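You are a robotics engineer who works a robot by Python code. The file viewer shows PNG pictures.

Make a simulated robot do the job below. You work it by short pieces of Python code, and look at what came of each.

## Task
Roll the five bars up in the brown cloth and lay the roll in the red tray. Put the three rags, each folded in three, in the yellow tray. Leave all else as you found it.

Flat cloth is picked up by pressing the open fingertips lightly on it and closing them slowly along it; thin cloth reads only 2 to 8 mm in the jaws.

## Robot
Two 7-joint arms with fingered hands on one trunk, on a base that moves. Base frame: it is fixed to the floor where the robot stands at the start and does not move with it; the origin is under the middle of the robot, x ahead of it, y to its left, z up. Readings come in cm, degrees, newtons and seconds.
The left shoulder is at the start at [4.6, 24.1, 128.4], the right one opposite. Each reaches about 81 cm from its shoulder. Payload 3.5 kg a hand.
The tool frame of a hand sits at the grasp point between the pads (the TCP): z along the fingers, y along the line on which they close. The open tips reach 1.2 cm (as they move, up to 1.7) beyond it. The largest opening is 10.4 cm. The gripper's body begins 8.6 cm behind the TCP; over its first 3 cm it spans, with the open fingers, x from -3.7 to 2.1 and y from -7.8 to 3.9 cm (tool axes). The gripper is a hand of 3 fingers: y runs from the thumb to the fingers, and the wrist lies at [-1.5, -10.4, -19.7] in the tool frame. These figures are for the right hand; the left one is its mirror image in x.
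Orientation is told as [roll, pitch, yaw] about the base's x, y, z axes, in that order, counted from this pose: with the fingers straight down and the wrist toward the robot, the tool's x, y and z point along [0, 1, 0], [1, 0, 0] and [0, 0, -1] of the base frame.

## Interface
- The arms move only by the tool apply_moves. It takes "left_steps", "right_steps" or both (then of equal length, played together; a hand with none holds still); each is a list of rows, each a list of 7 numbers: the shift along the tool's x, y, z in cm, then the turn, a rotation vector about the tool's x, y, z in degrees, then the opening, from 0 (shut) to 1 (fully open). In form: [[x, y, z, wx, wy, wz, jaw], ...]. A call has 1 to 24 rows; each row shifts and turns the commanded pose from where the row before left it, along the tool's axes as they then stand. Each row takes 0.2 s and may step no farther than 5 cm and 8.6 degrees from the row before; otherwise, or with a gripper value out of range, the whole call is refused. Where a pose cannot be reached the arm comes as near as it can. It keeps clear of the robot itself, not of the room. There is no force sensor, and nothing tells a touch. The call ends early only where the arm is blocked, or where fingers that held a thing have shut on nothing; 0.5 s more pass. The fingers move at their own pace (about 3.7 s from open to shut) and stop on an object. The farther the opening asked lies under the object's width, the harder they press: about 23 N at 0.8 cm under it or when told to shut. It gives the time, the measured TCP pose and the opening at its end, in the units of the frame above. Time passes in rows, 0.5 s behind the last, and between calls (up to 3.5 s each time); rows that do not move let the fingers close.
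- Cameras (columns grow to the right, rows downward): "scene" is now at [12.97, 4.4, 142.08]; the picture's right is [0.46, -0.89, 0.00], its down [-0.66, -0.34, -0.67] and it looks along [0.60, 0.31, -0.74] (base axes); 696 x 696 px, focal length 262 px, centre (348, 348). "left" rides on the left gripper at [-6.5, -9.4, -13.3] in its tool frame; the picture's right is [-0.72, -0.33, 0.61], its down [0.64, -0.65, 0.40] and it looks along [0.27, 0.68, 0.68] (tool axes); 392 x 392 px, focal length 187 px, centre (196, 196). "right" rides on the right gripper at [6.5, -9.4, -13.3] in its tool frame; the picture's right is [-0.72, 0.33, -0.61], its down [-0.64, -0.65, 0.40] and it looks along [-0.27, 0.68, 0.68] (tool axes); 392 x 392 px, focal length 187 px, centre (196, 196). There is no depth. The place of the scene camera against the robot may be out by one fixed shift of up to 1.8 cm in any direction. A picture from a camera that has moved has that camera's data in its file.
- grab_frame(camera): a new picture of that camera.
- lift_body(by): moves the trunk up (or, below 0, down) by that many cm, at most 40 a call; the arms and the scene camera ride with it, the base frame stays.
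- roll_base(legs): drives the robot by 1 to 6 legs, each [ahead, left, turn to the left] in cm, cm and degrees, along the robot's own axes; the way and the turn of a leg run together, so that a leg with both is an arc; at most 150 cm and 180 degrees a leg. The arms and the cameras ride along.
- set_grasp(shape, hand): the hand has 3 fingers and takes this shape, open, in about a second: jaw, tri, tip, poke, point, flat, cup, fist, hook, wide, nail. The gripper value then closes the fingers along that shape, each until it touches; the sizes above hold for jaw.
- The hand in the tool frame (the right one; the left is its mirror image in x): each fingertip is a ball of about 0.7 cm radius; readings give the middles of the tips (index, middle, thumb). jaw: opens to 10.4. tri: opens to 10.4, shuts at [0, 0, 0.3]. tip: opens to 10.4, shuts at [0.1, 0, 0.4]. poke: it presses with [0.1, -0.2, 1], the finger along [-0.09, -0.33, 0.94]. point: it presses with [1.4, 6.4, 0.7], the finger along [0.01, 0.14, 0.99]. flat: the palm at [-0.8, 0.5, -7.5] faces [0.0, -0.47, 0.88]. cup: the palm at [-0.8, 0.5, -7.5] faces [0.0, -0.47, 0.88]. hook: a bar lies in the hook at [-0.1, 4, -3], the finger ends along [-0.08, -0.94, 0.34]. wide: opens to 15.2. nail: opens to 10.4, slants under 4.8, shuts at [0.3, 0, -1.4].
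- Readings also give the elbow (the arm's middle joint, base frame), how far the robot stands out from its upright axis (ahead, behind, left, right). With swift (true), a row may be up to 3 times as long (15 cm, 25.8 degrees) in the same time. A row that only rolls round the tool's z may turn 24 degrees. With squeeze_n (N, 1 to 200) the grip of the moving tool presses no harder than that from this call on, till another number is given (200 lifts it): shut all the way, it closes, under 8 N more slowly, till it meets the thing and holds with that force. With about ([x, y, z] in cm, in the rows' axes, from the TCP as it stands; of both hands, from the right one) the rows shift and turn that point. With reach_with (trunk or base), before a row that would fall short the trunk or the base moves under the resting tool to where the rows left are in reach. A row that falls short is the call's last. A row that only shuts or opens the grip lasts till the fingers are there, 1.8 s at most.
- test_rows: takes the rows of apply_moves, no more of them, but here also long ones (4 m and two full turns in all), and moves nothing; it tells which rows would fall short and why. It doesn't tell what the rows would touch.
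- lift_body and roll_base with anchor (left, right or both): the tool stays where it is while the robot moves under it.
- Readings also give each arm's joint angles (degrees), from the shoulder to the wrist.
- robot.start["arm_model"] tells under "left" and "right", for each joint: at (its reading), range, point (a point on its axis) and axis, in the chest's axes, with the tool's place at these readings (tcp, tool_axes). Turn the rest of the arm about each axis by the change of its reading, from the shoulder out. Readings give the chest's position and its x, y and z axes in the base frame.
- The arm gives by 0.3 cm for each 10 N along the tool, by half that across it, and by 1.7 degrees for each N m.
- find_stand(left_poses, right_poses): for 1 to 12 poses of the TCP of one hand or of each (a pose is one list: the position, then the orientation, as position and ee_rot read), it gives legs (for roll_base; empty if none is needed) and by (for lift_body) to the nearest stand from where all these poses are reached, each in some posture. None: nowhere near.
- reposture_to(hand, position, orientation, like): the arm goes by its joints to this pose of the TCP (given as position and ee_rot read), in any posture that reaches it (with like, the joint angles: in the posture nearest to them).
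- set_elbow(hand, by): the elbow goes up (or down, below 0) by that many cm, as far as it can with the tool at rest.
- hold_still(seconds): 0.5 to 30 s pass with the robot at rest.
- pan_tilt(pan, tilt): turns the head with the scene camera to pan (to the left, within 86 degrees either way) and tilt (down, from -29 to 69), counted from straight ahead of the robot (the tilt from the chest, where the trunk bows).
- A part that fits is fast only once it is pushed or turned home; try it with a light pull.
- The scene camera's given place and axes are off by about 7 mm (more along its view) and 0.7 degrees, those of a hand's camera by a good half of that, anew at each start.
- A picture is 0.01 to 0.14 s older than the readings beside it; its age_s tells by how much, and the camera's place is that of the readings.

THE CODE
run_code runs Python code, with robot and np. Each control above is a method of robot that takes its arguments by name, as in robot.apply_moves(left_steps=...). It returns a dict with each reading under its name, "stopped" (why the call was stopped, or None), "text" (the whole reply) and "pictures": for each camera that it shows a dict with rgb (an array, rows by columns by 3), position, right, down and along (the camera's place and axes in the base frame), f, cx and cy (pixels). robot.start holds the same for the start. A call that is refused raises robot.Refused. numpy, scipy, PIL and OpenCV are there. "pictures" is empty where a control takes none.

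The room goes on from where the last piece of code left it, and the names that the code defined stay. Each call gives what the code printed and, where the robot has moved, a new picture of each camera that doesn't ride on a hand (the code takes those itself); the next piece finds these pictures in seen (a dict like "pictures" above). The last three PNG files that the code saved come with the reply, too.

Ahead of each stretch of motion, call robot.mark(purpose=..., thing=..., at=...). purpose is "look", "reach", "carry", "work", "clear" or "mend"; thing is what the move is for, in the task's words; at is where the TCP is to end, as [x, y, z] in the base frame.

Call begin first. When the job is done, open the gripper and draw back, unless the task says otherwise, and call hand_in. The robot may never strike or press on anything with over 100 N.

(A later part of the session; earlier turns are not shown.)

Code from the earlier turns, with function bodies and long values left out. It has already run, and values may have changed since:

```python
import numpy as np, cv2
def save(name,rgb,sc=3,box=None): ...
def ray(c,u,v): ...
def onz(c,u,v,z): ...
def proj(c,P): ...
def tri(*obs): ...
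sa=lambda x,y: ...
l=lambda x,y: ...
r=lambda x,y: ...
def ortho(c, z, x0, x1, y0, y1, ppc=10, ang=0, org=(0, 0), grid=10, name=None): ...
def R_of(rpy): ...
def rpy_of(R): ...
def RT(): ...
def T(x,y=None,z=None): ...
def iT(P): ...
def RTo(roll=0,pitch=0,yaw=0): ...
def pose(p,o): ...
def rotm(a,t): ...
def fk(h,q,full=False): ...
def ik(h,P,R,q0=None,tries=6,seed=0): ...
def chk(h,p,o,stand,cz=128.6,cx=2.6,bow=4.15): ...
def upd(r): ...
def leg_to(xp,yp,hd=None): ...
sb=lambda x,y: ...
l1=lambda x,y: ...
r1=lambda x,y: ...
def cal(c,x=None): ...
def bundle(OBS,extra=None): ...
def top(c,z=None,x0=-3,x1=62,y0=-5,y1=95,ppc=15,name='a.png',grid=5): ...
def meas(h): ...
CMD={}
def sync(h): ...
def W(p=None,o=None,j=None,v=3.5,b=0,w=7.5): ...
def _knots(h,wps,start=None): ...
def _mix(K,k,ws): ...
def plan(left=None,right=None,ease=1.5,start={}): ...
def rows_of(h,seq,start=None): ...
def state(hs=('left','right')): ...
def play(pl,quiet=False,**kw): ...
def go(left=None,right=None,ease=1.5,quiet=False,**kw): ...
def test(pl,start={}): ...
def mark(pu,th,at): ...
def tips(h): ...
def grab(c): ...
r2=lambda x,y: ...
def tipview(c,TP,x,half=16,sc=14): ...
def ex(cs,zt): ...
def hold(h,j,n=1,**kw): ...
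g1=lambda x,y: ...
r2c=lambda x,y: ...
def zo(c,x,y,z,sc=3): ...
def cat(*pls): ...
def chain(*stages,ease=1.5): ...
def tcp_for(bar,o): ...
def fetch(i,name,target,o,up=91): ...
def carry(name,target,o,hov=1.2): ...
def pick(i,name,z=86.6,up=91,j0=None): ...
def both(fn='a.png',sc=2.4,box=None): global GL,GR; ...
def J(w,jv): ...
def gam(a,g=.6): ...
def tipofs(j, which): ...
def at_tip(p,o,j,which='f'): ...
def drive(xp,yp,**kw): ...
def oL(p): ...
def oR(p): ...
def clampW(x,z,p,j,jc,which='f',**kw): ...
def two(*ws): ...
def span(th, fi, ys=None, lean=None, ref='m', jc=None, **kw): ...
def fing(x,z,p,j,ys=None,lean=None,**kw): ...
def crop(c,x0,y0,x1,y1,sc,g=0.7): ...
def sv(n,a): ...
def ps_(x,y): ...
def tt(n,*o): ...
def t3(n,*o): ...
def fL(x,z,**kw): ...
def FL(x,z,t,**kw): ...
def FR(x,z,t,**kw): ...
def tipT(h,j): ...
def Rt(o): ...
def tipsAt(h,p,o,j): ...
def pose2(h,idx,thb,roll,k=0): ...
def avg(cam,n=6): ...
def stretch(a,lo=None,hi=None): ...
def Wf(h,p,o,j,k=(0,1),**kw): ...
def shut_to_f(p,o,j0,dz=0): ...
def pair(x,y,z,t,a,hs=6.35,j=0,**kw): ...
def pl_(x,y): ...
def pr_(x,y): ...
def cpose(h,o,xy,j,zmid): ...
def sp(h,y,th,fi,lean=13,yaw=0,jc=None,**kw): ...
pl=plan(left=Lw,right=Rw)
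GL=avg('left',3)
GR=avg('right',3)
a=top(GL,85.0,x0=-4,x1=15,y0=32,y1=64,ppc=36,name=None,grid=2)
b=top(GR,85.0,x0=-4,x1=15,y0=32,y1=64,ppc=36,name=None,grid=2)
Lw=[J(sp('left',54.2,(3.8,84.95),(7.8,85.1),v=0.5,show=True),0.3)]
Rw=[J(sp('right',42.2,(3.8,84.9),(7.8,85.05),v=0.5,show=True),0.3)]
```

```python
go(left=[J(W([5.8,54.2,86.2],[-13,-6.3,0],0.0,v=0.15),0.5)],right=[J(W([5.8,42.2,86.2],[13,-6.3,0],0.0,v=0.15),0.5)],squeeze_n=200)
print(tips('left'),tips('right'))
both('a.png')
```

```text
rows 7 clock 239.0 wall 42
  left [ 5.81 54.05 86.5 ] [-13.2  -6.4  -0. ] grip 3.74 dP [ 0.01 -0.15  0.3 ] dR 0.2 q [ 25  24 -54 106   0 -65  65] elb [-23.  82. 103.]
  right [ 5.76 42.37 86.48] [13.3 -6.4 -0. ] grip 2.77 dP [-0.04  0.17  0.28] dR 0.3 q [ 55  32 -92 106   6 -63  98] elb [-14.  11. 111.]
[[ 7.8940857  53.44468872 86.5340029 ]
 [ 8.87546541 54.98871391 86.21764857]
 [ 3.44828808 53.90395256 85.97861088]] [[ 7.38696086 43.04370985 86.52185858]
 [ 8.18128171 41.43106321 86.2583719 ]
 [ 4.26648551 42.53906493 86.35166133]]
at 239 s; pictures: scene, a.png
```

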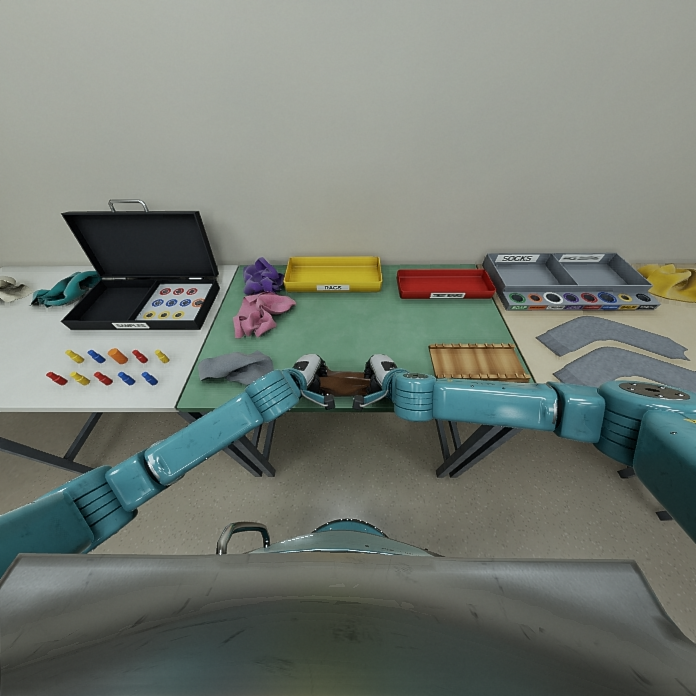

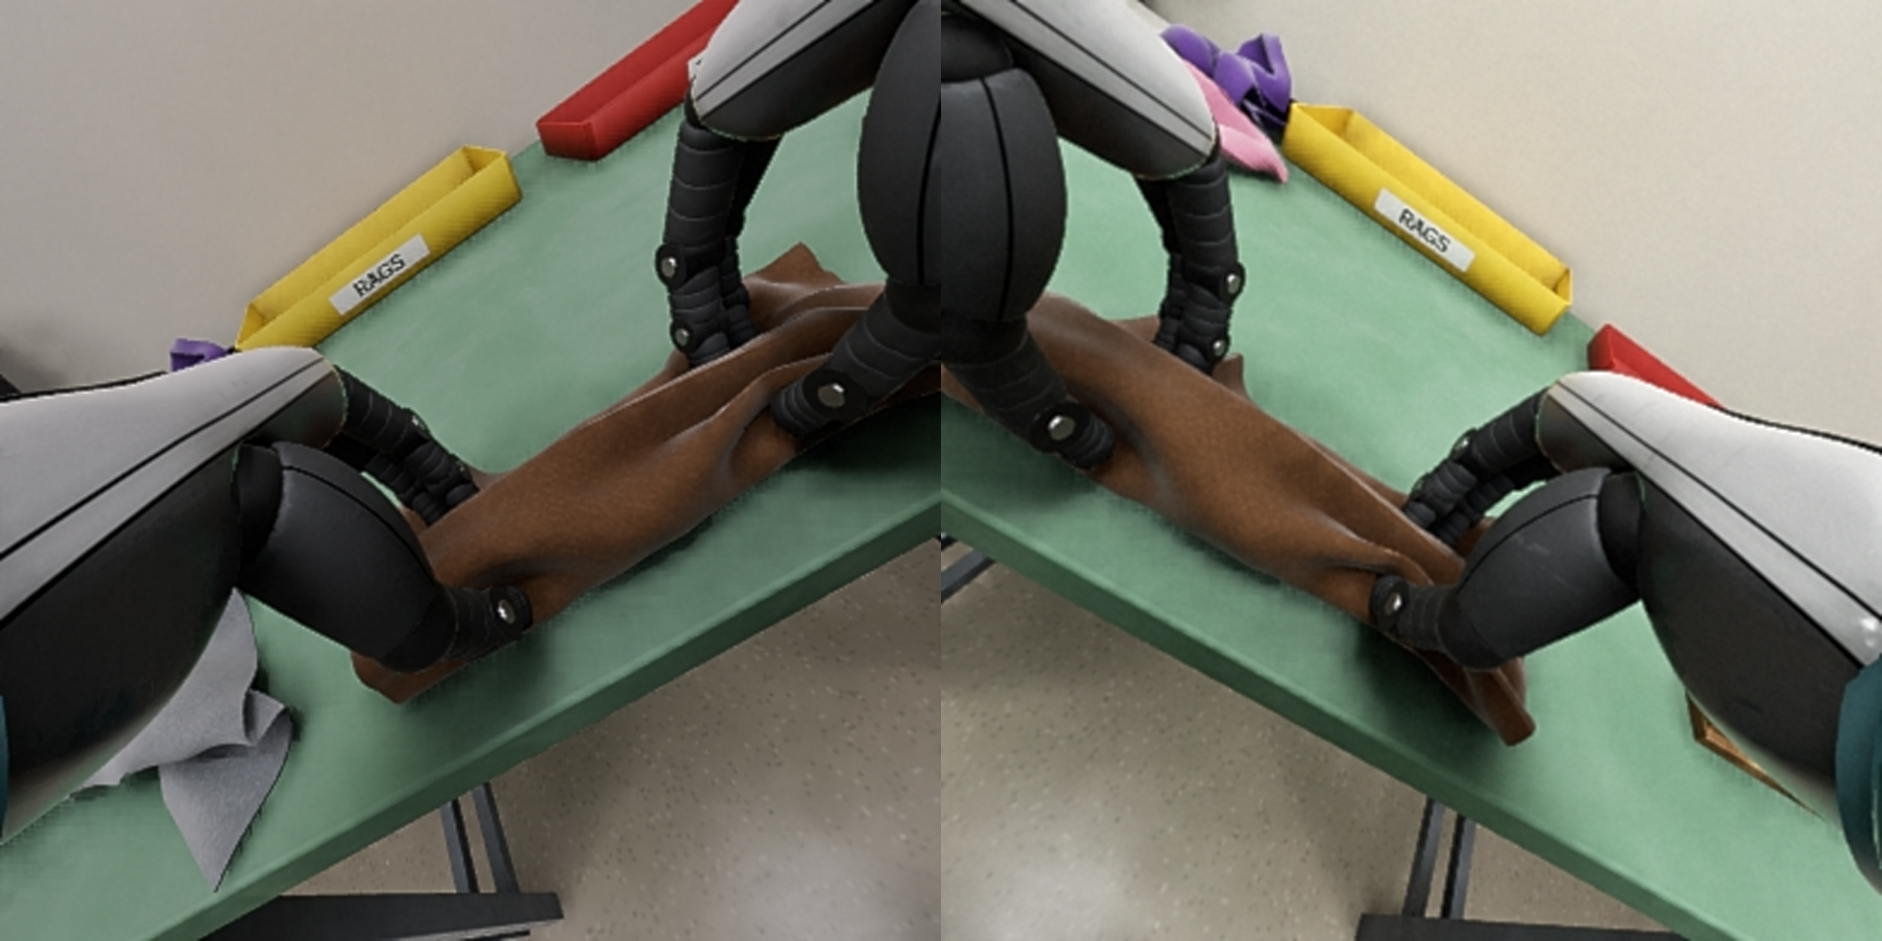

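```python
mark('carry','roll',[46,22,86.5])
try:
    go(left=[W([6.0,54.15,87.3],[-13,-6.3,0],0.0,v=0.22,b=0.2),W([7.5,54.15,88.6],[-13,-6.3,0],0.0,v=0.4)],right=[W([6.0,42.25,87.3],[13,-6.3,0],0.0,v=0.22,b=.2),W([7.5,42.25,88.6],[13,-6.3,0],0.0,v=0.4)])
except RuntimeError as e: print(e)
print(tips('left'),tips('right'))
both('a.png')
```

```text
rows 12 clock 242.1 wall 23
  left [ 7.48 54.07 88.63] [-13.2  -6.1  -0. ] grip 0.78 dP [-0.02 -0.08  0.03] dR 0.3 q [ 29  24 -54 106   4 -68  64] elb [-21.  82. 103.]
  right [ 7.55 42.36 88.66] [13.1 -6.2 -0.1] grip 0.86 dP [0.05 0.11 0.06] dR 0.2 q [ 58  32 -90 106  11 -63  95] elb [-14.  11. 112.]
[[ 8.25654033 53.44835344 88.59181966]
 [ 8.36608638 55.04610284 88.31961291]
 [ 6.86336155 53.92468184 88.54750106]] [[ 8.49813058 43.00643367 88.54254777]
 [ 8.58865611 41.35412794 88.23826023]
 [ 6.96622008 42.38141169 88.55980247]]
at 242 s; pictures: scene, a.png
```

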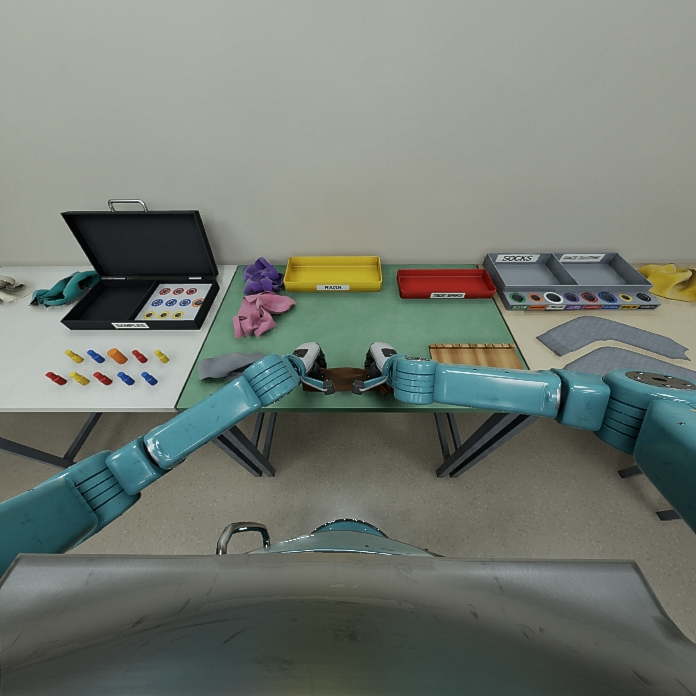

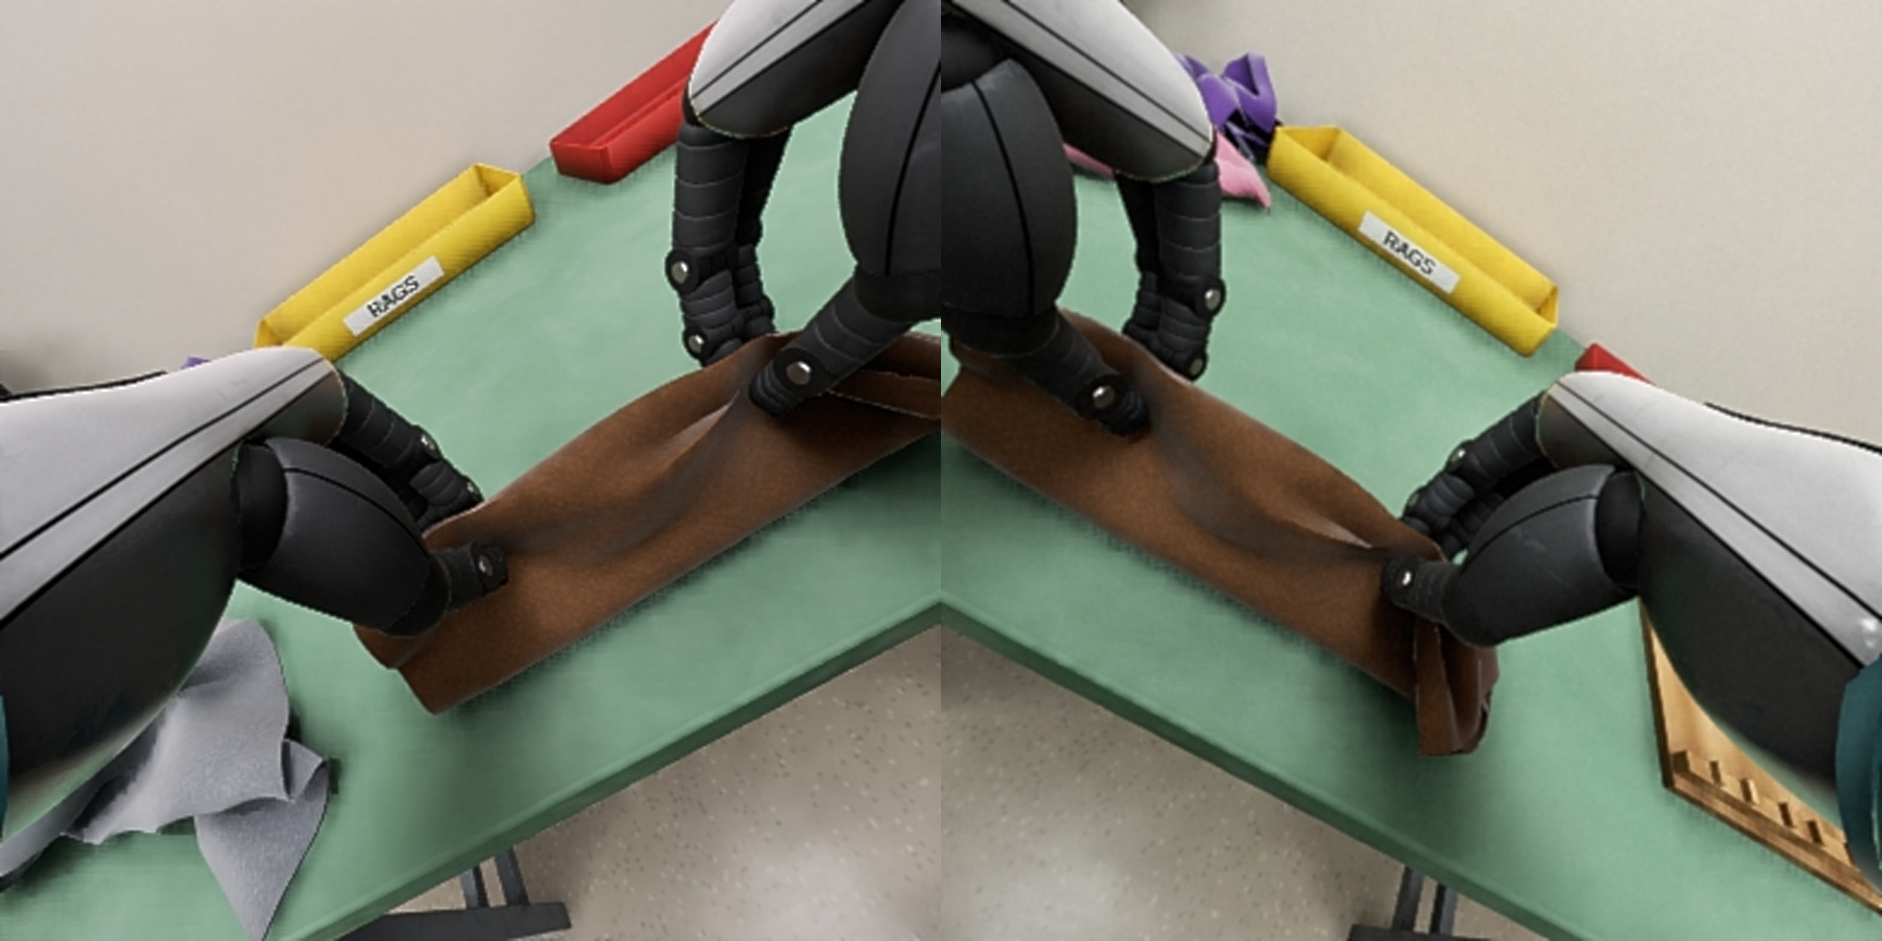

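```python
GL0=avg('left',2);GR0=avg('right',2);GS0=avg('scene',3)
try:
    go(left=[W([9.0,54.15,91.2],[-13,-6.3,0],0.0,v=0.5)],right=[W([9.0,42.25,91.2],[13,-6.3,0],0.0,v=0.5)])
except RuntimeError as e: print(e)
GL=avg('left',2);GR=avg('right',2);GS=avg('scene',3)
both('a.png')
sv('b.png',np.vstack([crop(GS0,295,340,400,415,10,0.6),crop(GS,295,340,400,415,10,0.6)]))
```

```text
rows 8 clock 244.3 wall 14
  left [ 9.07 54.05 91.15] [-13.2  -6.1  -0. ] grip 0.51 dP [ 0.07 -0.1  -0.05] dR 0.3 q [ 32  23 -52 106   7 -70  62] elb [-20.  82. 104.]
  right [ 9.06 42.33 90.99] [13.1 -6.2 -0.1] grip 0.27 dP [ 0.06  0.08 -0.21] dR 0.2 q [ 62  32 -89 106  15 -64  93] elb [-13.  11. 114.]
at 245 s; pictures: scene, a.png, b.png
```

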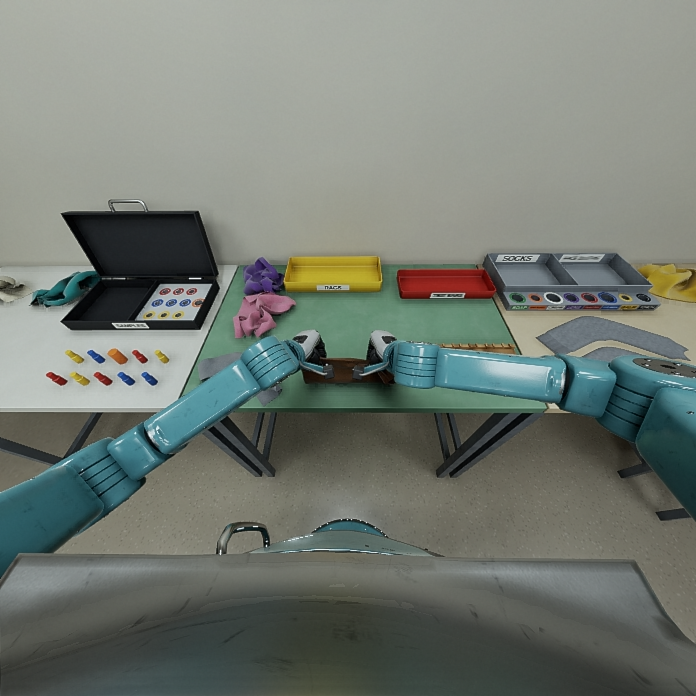

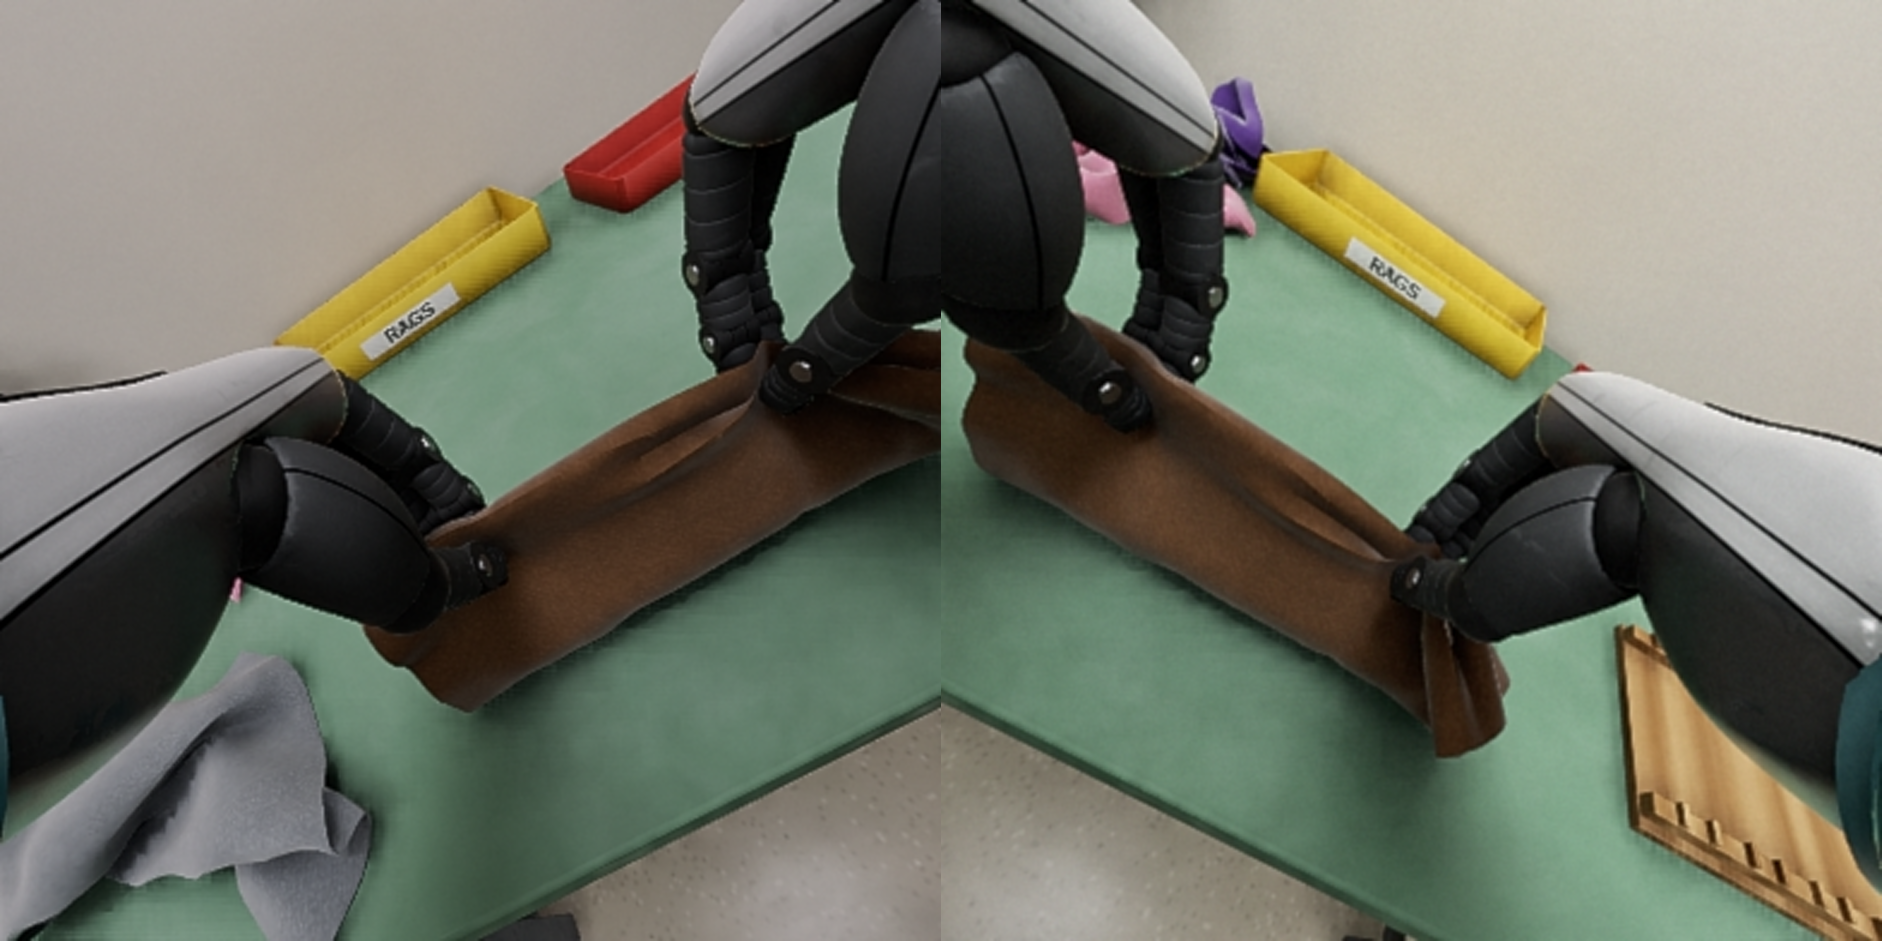

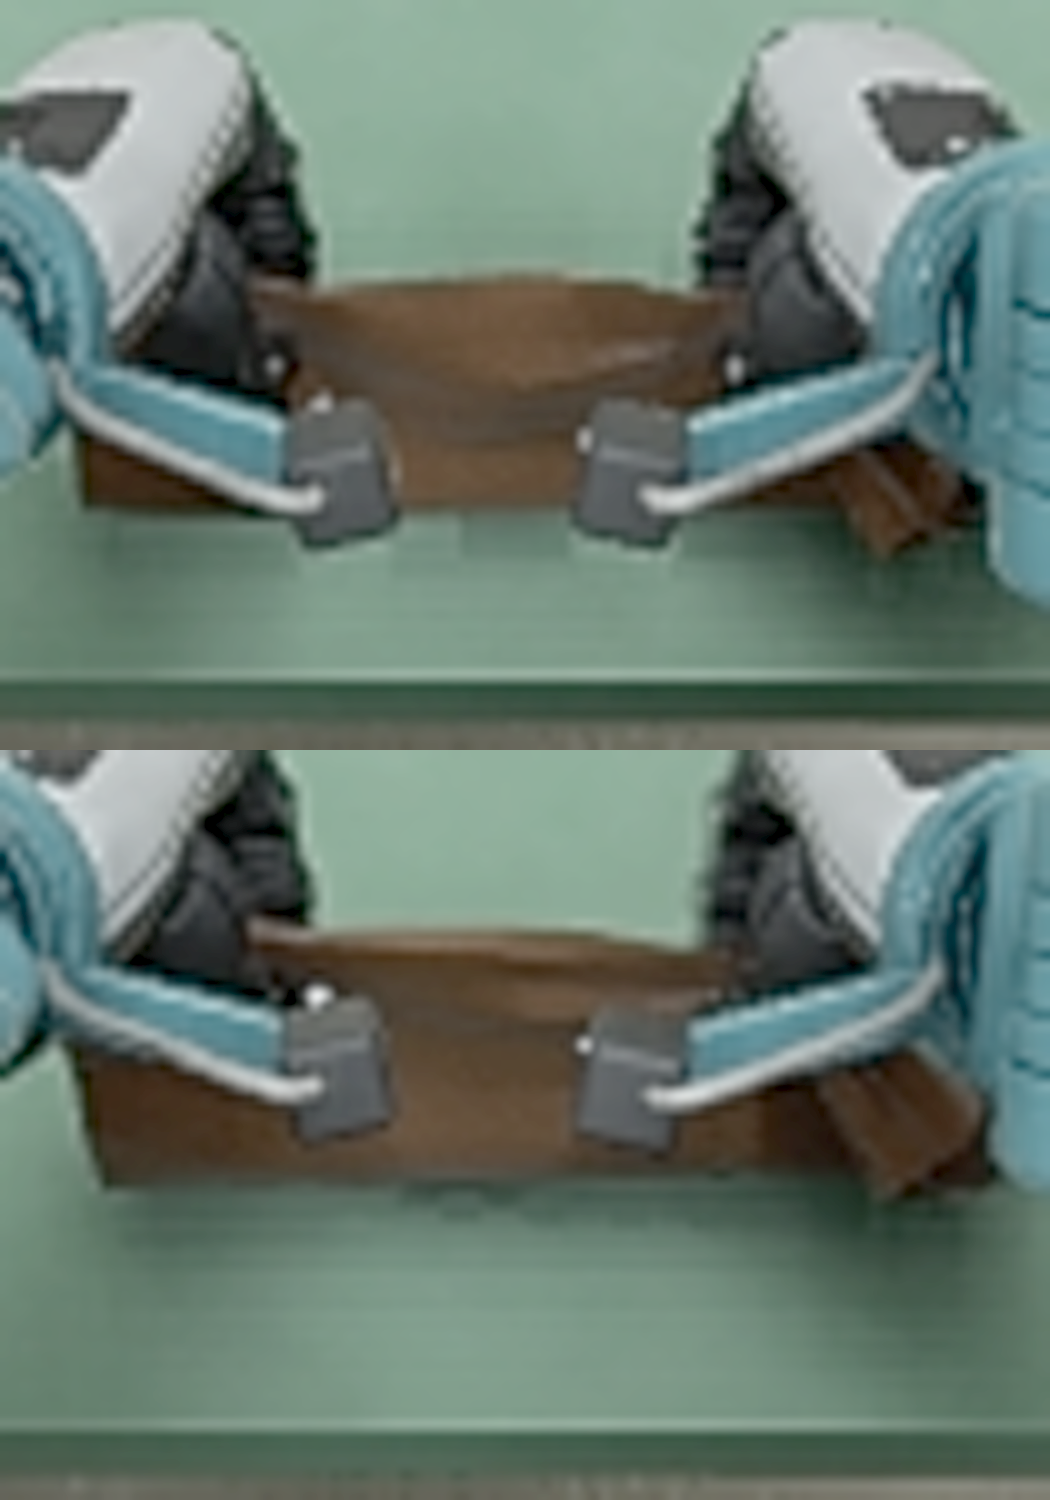

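```python
cl,cr,cs=cal(GL),cal(GR),cal(GS)
def q_(c,x,y,sc=2.4): return (c,(x+.5)/sc-.5,(y+.5)/sc-.5)
t3('LL corner',q_(cl,472,712),q_(cr,982-941,472))
t3('LL corner s',q_(cl,472,712),(cs,295+10.3-.5,340+43.8-.5))
t3('R ear',q_(cr,1440-941,757),(cs,295+88.8-.5,340+44.8-.5))
sv('a.png',crop(GL,140,130,392,310,5.5,0.5))
sv('b.png',crop(GR,0,120,252,325,5.5,0.5))
sv('c.png',crop(GS,385,255,510,310,11,0.8))
print(tips('left'),tips('right'))
```

```text
LL corner [ 7.12 58.63 84.6 ] [0.01, 0.01]
LL corner s [ 7.42 58.88 84.13] [0.08, 0.08]
R ear [ 3.59 39.49 90.69] [0.15, 0.15]
[[ 9.91983953 53.48383399 90.93953644]
 [ 9.96555532 55.04083497 90.79407852]
 [ 8.63515034 53.9635259  91.00931734]] [[ 9.80605761 43.22596592 90.97096255]
 [ 9.91026888 41.36775362 90.5373878 ]
 [ 8.61653573 42.41804794 90.70393028]]
at 245 s; pictures: a.png, b.png, c.png
```

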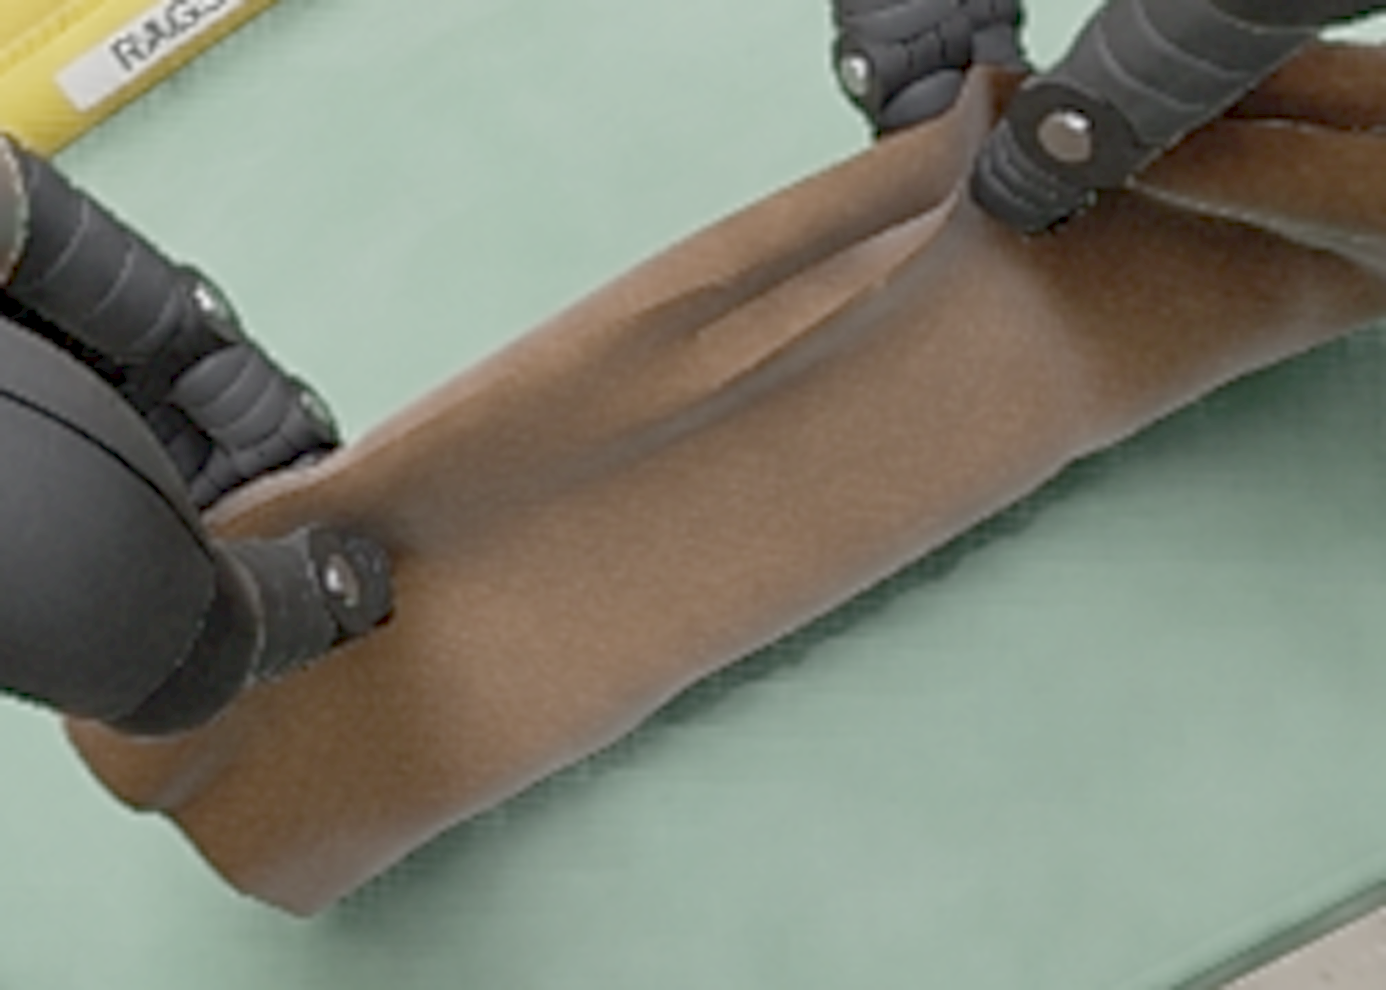

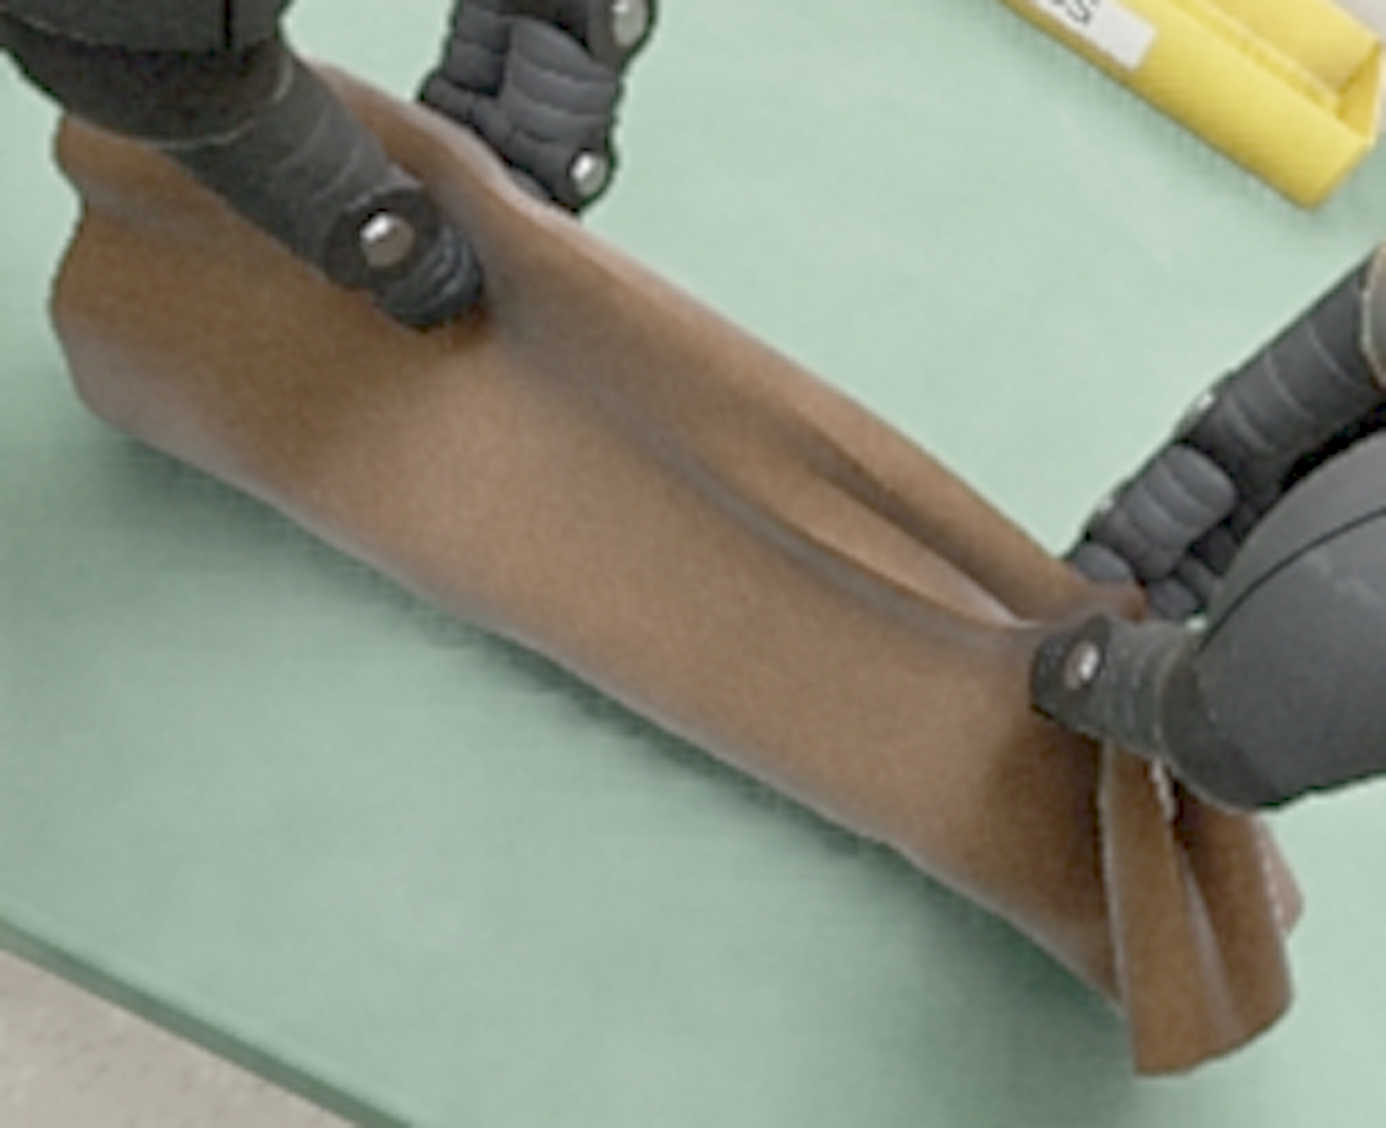

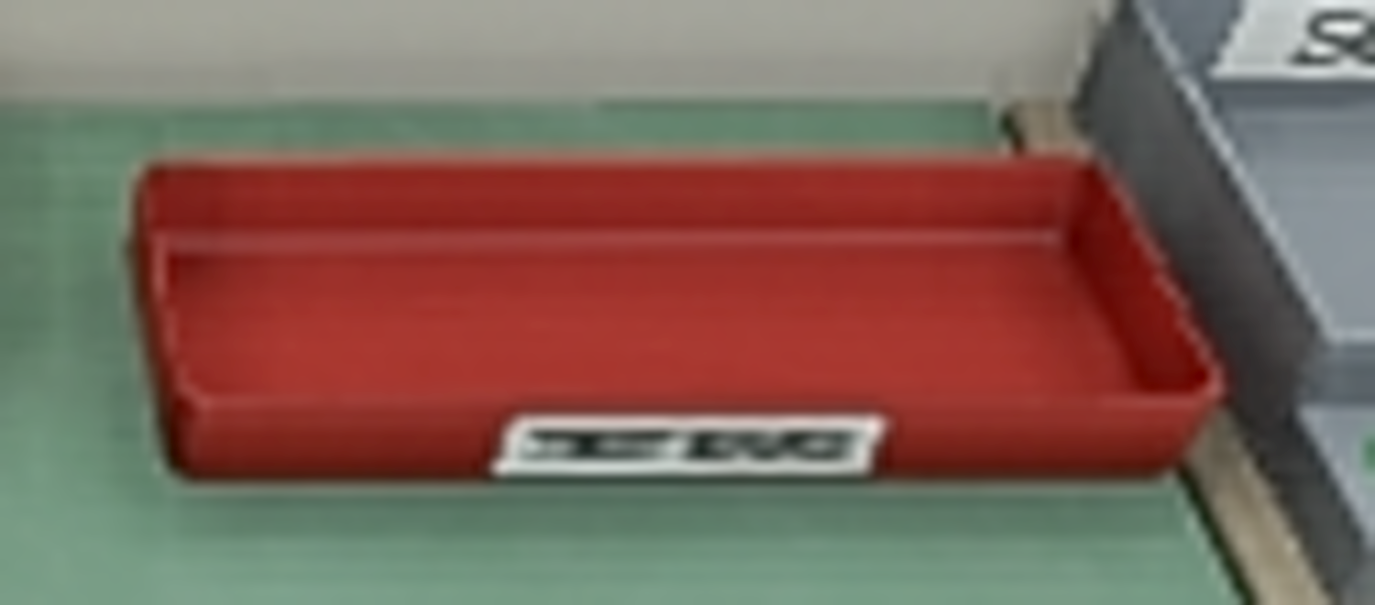

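```python
def ps_(x,y): return (cs,385+(x+.5)/11-.5,255+(y+.5)/11-.5)
for n,q,z in [('nl bot',(180,478),83.9),('nr bot',(1170,475),83.9),('far floor l',(165,243),84.3),('far floor r',(1065,238),84.3)]+[(n,q,z) for z in (87.5,88.2) for n,q in [('nl',(185,400)),('nr',(1222,392)),('fl',(142,166)),('fr',(1095,158))]]:
    print(n,z,np.round(iT(onz(*ps_(*q),z)),1))
```

```text
nl bot 83.9 [40.5 30.2 83.9]
nr bot 83.9 [40.5  0.2 83.9]
far floor l 84.3 [51.6 29.5 84.3]
far floor r 84.3 [51.6  0.2 84.3]
nl 87.5 [39.9 30.7 87.5]
nr 87.5 [40.   0.4 87.5]
fl 87.5 [51.2 30.7 87.5]
fr 87.5 [51.4  0.5 87.5]
nl 88.2 [39.  30.9 88.2]
nr 88.2 [39.2  1.  88.2]
fl 88.2 [50.3 30.9 88.2]
fr 88.2 [50.4  1.1 88.2]
at 245 s; pictures: none, as the robot has not moved
```

```python
print({h:{k:(np.round(v,2) if k!='R' else '') for k,v in CMD[h].items()} if isinstance(CMD[h],dict) else CMD[h] for h in CMD})
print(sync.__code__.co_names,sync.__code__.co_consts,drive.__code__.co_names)
try:
    go(left=[W([12.5,54.15,93.2],[-13,-6.3,0],0.0,v=0.9)],right=[W([12.5,42.25,93.4],[13,-6.3,0],0.0,v=0.9)])
except RuntimeError as e: print(e)
both('a.png')
```

```text
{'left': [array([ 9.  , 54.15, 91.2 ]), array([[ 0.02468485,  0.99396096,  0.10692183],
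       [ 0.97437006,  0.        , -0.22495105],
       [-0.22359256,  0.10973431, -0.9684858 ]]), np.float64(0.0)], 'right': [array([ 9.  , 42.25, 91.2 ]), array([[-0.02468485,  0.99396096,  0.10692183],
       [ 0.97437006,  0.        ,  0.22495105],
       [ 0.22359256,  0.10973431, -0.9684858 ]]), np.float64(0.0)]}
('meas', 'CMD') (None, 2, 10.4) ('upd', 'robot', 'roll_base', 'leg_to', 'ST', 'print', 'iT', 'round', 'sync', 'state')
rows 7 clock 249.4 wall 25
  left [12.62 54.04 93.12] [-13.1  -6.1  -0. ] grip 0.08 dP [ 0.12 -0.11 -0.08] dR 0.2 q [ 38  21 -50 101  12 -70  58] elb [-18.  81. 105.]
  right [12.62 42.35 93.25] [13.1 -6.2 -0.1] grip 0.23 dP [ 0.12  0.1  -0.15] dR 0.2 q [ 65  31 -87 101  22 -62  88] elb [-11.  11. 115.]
at 249 s; pictures: scene, a.png
```

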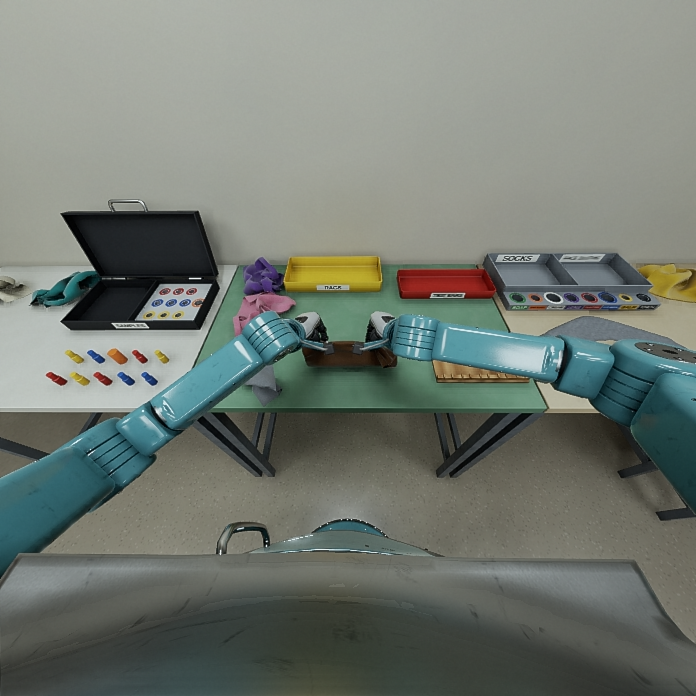

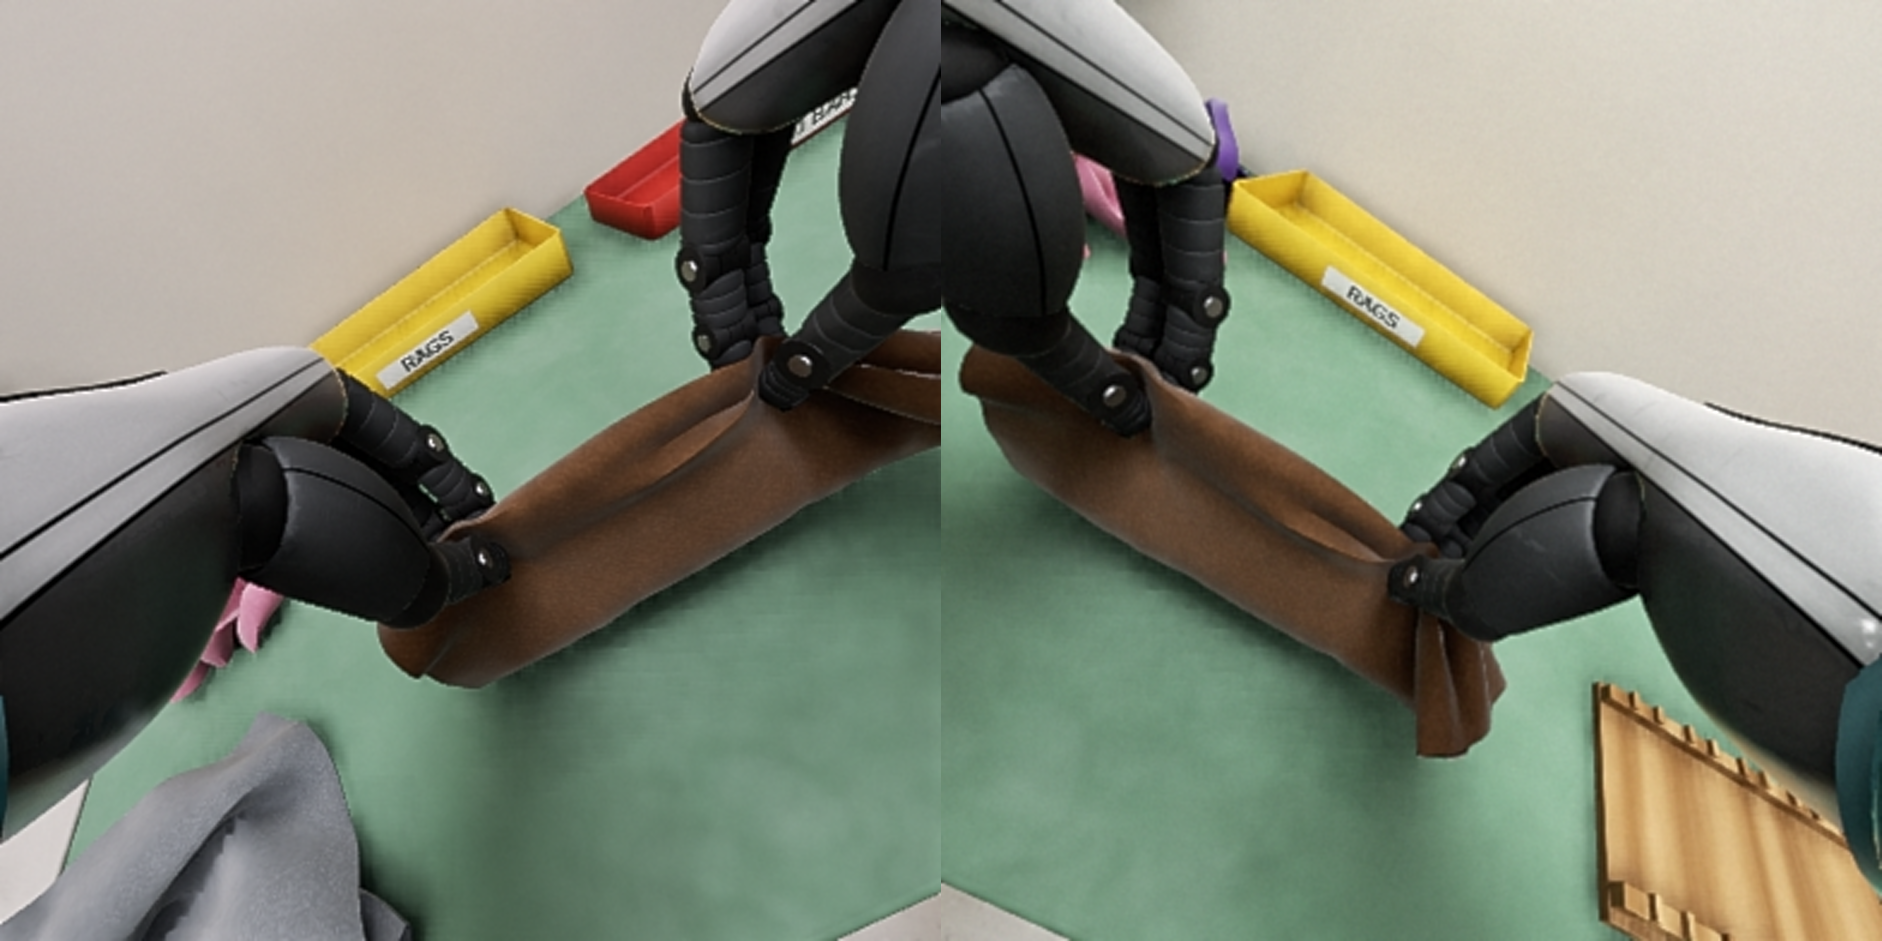

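```python
l=np.array(leg_to(-16,15.9),float).ravel(); print(l)
legs=[[11.5,0,0],[l[0]-11.5,l[1],l[2]]]
r=robot.roll_base(legs=legs); upd(r); print(r['stopped']); sync('left'); sync('right'); state()
print([CMD[h][2] for h in CMD])
both('a.png')
GS=grab('scene')
a=top(GL,87.1,x0=30,x1=56,y0=-4,y1=36,ppc=24,name=None,grid=2);b=top(GS,87.1,x0=30,x1=56,y0=-4,y1=36,ppc=24,name=None,grid=2)
sv('c.png',gam(np.vstack([a,b]),0.7))
```

```text
[ 23.6845803  -32.48654259  -0.2       ]
stopped in leg 2: the robot was blocked (the scanner: something stands in the base's way); the commanded pose is now the measured one
  left [35.37 24.81 92.76] [-13.1  -6.3   0.5] grip 0.08 dP [0. 0. 0.] dR 0.0 q [ 37  21 -51 101  11 -70  59] elb [  5.  52. 105.]
  right [35.51 13.21 92.77] [13.  -6.4  0.4] grip 0.23 dP [0. 0. 0.] dR 0.0 q [ 64  30 -87 100  20 -61  88] elb [ 12. -18. 115.]
[np.float64(0.0), np.float64(0.0)]
at 258 s; pictures: scene, a.png, c.png
```

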